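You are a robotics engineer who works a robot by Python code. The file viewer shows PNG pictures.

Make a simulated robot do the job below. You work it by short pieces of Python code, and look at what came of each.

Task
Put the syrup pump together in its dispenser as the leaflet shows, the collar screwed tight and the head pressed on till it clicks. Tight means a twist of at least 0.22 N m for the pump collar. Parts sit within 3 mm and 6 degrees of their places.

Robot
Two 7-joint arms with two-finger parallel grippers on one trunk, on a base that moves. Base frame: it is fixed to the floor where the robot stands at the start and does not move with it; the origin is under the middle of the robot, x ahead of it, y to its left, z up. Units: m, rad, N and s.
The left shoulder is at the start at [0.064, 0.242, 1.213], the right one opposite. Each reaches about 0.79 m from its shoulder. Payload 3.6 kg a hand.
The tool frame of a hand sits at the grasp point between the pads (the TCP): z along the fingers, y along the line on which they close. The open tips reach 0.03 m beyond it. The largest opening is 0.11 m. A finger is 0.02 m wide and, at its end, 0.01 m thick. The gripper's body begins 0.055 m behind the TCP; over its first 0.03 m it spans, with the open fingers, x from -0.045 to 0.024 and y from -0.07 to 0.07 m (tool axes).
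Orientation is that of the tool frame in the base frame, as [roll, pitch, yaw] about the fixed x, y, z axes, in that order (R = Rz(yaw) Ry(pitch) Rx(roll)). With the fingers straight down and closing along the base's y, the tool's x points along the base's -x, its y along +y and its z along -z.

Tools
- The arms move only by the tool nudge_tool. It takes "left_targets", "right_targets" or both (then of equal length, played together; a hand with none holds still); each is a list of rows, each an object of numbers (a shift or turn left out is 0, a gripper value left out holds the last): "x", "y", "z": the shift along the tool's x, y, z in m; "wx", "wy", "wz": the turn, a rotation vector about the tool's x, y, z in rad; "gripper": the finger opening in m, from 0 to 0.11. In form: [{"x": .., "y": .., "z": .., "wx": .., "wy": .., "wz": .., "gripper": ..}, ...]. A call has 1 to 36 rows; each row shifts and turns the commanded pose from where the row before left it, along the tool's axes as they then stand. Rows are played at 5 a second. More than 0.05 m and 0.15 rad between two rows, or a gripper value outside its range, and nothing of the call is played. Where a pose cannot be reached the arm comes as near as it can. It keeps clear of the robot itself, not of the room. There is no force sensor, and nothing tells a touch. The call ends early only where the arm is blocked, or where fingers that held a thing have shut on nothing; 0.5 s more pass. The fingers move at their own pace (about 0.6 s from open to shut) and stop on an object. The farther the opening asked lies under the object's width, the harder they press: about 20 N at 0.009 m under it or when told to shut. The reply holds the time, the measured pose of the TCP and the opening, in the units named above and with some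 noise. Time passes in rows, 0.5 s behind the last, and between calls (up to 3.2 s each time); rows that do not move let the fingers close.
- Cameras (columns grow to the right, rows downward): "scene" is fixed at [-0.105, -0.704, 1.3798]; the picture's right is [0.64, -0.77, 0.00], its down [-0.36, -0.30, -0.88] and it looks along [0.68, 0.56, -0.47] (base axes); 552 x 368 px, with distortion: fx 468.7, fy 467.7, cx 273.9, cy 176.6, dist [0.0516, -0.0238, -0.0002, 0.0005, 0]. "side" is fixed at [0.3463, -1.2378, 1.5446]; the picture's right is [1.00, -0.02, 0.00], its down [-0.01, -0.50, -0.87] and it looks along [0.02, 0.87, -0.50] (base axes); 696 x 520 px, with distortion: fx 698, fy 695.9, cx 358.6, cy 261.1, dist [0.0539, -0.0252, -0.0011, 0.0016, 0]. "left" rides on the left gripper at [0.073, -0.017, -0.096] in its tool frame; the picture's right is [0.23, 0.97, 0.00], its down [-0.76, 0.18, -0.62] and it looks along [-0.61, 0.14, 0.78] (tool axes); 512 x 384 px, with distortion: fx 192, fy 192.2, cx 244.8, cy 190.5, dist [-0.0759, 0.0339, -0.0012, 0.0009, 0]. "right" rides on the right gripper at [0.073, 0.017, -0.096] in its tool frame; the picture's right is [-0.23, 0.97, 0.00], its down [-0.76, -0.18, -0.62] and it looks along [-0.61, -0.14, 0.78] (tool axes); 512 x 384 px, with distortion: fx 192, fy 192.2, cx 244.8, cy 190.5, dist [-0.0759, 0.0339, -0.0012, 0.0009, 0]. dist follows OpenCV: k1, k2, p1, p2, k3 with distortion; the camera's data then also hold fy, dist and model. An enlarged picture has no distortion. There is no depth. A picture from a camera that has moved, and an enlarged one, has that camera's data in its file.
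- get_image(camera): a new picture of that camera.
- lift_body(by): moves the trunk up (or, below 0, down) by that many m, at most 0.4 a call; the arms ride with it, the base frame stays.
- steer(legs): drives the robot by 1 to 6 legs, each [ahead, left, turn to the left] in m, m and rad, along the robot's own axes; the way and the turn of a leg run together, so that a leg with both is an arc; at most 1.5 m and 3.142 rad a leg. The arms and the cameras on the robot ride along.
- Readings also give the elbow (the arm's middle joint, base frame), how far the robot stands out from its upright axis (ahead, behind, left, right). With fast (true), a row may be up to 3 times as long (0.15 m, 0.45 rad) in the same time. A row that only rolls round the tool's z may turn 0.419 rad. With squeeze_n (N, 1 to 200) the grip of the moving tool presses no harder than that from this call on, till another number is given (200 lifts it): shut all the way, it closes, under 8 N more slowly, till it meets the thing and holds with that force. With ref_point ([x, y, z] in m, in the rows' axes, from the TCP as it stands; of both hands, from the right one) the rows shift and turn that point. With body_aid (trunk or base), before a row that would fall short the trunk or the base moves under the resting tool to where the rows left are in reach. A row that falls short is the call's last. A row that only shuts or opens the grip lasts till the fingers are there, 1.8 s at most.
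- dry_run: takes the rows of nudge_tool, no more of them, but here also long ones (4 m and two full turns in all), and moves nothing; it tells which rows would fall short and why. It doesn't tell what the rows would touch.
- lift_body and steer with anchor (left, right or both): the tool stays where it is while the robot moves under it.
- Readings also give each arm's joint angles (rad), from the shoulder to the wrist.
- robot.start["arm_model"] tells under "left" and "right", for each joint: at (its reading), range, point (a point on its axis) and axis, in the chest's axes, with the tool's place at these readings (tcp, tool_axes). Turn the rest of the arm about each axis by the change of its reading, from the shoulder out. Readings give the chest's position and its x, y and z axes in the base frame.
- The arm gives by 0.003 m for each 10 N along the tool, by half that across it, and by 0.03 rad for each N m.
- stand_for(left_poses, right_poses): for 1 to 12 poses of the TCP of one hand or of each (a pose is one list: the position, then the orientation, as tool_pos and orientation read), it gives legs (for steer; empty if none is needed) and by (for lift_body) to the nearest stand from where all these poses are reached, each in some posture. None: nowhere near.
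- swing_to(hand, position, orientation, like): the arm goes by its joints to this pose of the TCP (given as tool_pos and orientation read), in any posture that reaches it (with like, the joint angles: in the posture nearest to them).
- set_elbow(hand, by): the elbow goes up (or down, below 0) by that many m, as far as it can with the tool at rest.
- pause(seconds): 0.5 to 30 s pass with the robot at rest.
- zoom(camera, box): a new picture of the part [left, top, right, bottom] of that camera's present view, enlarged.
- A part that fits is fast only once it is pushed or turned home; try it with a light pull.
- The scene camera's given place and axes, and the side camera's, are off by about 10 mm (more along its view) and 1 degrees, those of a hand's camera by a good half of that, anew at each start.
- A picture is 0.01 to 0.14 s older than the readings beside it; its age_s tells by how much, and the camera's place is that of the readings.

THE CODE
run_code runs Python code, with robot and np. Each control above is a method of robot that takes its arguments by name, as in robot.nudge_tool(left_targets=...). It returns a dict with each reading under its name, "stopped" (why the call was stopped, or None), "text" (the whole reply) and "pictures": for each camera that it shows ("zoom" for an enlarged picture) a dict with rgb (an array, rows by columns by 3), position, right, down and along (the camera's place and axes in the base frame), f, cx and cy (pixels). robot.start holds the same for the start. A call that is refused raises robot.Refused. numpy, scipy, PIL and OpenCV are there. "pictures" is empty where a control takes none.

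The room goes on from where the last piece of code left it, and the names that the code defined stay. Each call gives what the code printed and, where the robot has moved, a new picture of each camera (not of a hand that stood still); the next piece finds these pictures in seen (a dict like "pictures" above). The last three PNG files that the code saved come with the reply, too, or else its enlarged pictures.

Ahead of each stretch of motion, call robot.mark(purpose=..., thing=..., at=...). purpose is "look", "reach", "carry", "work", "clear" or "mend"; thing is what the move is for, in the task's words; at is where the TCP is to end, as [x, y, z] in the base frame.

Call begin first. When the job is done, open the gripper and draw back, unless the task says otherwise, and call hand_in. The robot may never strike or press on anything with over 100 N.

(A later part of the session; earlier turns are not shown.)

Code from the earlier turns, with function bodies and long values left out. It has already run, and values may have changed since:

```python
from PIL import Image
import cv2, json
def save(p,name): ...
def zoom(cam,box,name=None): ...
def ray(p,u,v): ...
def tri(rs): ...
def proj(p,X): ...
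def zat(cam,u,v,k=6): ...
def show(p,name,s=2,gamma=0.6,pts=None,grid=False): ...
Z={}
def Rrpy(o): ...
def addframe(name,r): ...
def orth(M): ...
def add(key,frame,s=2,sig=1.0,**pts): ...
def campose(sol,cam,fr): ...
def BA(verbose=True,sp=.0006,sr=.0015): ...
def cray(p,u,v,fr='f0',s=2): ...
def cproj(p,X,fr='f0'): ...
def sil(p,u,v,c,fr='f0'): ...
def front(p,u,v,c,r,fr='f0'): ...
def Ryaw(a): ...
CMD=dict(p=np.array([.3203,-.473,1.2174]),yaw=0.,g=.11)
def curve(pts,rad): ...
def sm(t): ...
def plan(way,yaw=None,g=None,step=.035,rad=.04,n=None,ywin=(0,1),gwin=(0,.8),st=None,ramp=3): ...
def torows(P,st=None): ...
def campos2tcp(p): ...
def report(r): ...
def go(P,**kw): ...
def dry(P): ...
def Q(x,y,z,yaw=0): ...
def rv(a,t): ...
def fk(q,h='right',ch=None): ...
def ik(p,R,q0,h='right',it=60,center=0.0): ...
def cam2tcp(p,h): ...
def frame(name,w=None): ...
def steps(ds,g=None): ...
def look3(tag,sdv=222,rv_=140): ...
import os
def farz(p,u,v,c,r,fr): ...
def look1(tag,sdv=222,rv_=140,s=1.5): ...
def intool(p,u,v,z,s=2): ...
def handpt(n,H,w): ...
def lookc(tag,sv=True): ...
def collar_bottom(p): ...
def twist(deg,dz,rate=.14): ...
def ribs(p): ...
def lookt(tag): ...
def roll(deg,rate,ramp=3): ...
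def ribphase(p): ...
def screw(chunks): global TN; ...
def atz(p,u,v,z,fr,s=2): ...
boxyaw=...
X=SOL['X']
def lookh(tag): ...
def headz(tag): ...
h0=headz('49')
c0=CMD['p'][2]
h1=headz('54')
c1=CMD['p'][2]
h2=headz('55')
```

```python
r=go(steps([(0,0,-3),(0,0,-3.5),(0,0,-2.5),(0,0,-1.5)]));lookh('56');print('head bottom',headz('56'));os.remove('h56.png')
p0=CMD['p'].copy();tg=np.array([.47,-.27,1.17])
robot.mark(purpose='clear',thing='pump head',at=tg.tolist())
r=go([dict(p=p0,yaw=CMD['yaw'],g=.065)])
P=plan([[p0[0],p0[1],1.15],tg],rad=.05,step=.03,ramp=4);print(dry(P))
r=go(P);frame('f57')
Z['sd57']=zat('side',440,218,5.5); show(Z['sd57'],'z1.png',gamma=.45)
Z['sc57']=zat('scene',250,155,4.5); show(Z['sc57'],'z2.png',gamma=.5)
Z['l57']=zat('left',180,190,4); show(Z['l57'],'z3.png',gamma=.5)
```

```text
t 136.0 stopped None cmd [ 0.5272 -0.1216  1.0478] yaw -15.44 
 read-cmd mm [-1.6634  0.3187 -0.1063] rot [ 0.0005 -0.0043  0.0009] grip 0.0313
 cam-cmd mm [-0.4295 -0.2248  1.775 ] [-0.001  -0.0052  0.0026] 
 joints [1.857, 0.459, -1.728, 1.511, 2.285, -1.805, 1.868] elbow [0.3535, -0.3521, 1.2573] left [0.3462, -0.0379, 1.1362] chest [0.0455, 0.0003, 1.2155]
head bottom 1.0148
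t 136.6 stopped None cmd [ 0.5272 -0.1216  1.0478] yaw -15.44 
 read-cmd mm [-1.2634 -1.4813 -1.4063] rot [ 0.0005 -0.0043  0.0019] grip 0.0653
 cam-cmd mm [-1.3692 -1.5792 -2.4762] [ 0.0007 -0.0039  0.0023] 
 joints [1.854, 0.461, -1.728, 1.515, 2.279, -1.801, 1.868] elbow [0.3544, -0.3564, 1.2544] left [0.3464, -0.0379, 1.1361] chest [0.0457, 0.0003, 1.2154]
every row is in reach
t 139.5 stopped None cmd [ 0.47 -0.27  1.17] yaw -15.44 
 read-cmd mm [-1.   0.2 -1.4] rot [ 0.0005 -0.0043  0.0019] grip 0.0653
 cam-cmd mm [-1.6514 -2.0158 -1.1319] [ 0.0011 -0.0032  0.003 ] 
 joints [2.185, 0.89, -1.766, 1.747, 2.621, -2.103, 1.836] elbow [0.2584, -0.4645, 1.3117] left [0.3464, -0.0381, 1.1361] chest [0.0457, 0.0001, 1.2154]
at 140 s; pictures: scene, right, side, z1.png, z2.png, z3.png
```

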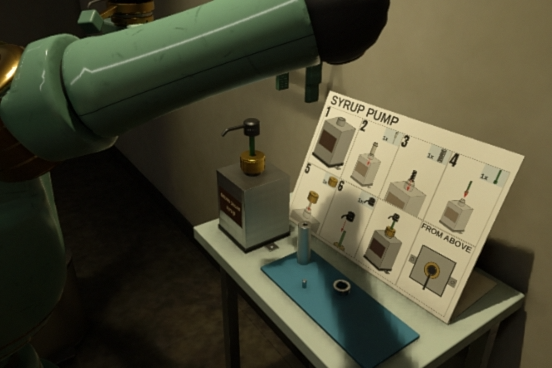

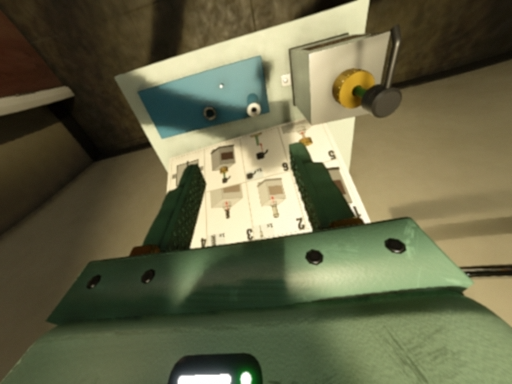

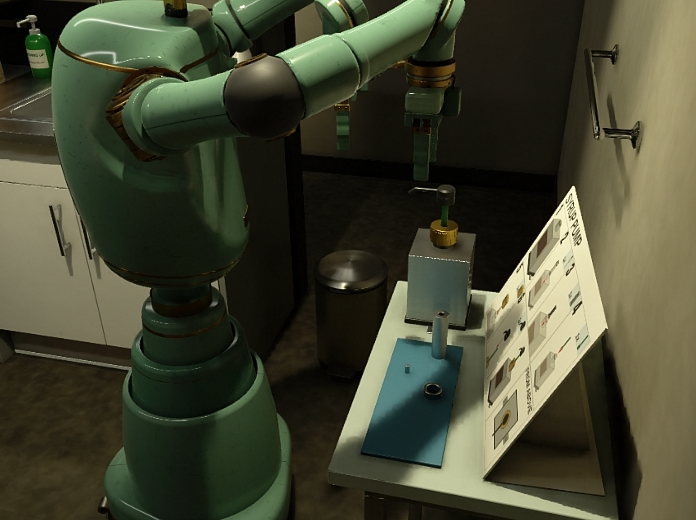

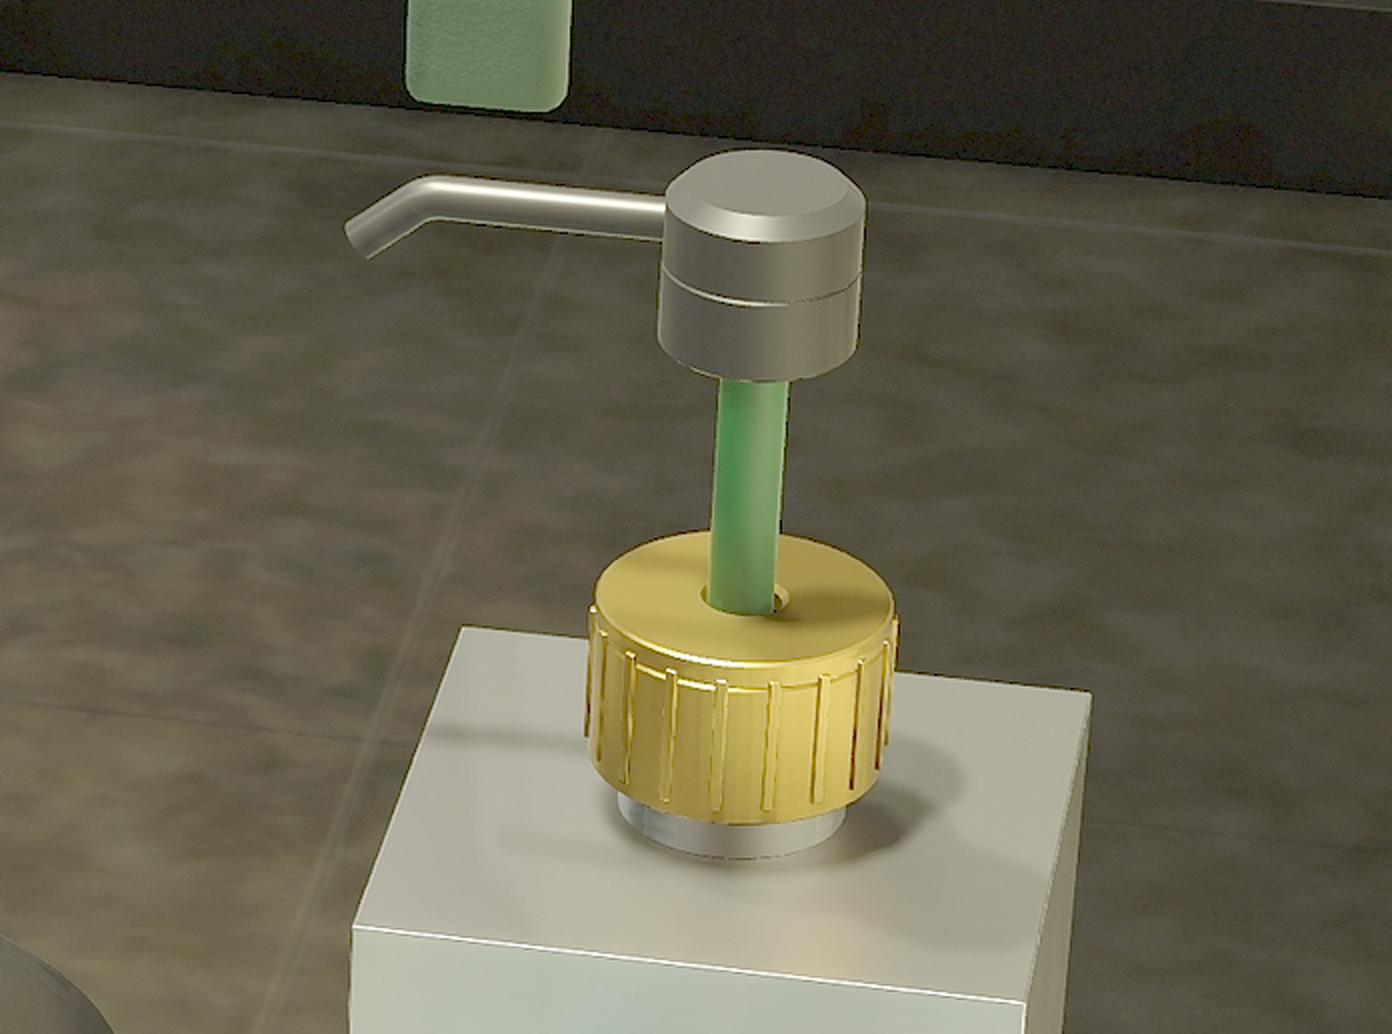

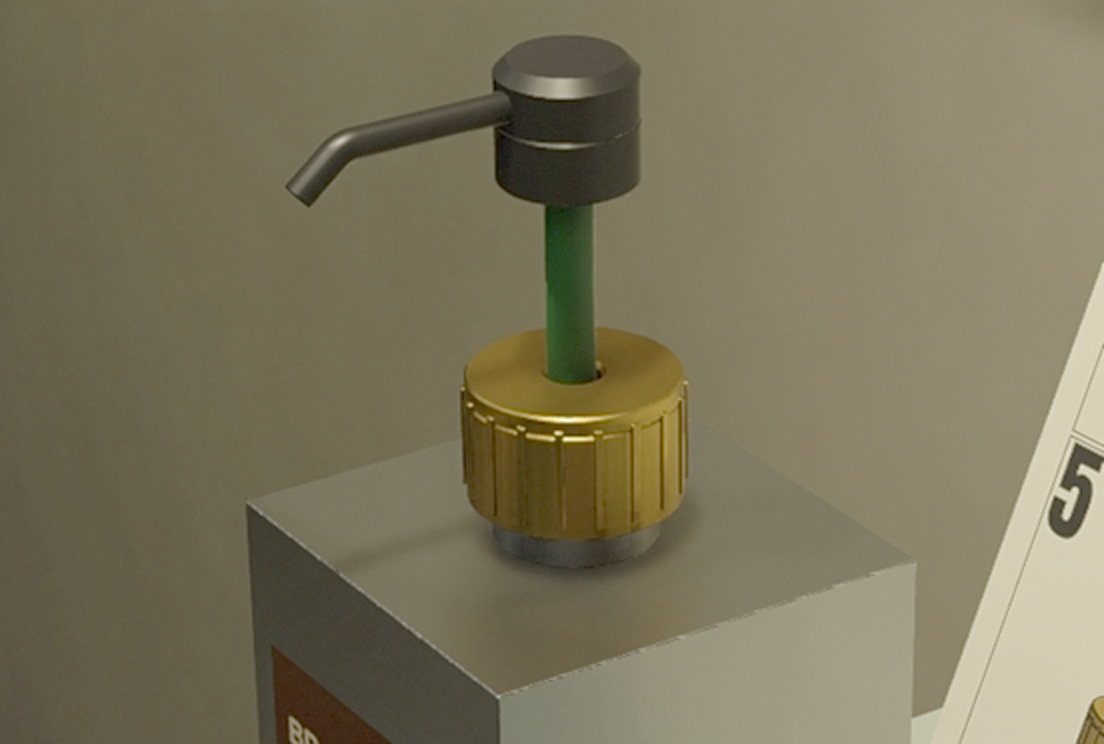

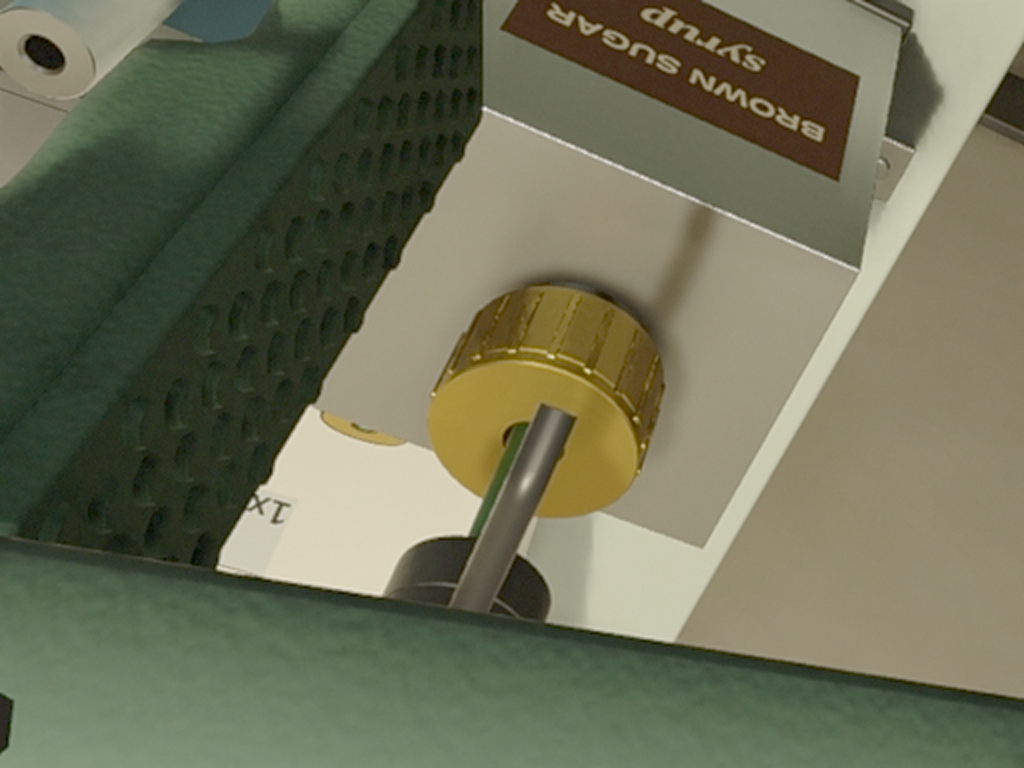

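```python
top,e1=tri([cray(Z['sd57'],766,182),cray(Z['sc57'],566,57)]);tip,e2=tri([cray(Z['sd57'],356,242),cray(Z['sc57'],298,197),cray(Z['l57'],557,416)])
ct,e3=tri([cray(Z['sd57'],745,595),cray(Z['sc57'],574,370)])
print('head top',top,e1,'off axis mm',1000*(top-X['neck'])[:2],'collar',ct,1000*(ct-X['neck'])[:2])
print('spout',np.degrees(np.arctan2(*(tip-top)[1::-1])),'wanted',180+np.degrees(boxyaw),e2)
Z['sd58']=zat('side',443,222,6);print(collar_bottom(Z['sd58']),collar_bottom(Z['sd44']))
im=np.vstack([show(Z[k],None,s=1)[320:430,260:450] for k in('sd44','sd58')]);Image.fromarray(cv2.resize(im,None,fx=3,fy=3,interpolation=cv2.INTER_CUBIC)).save('z1.png')
```

```text
head top [ 0.5267 -0.1224  1.0422] [0.0, 0.0] off axis mm [-0.7841 -0.1816] collar [ 0.5275 -0.1225  0.9679] [ 0.0243 -0.2864]
spout 164.38889572333417 wanted 165.15076559073935 [1.0, 0.2, 1.2]
(np.float64(402.46), 0.9374) (np.float64(402.2), 0.9375)
at 140 s; pictures: z1.png
```

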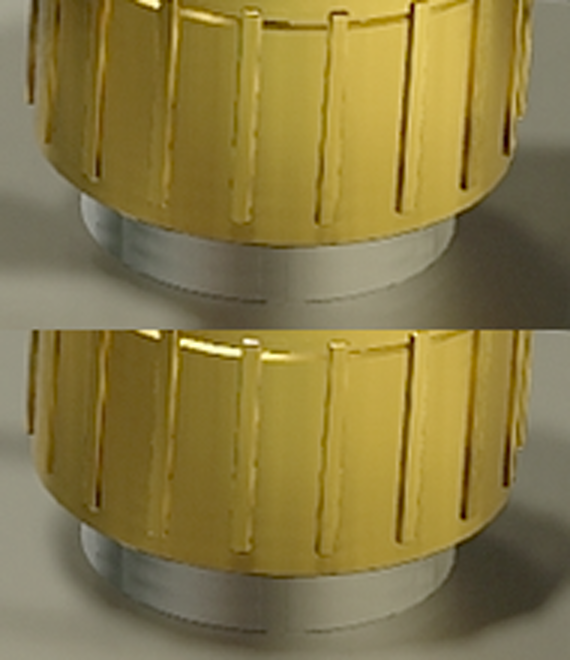

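Request:
hand_in()

```text
Handed in.
```

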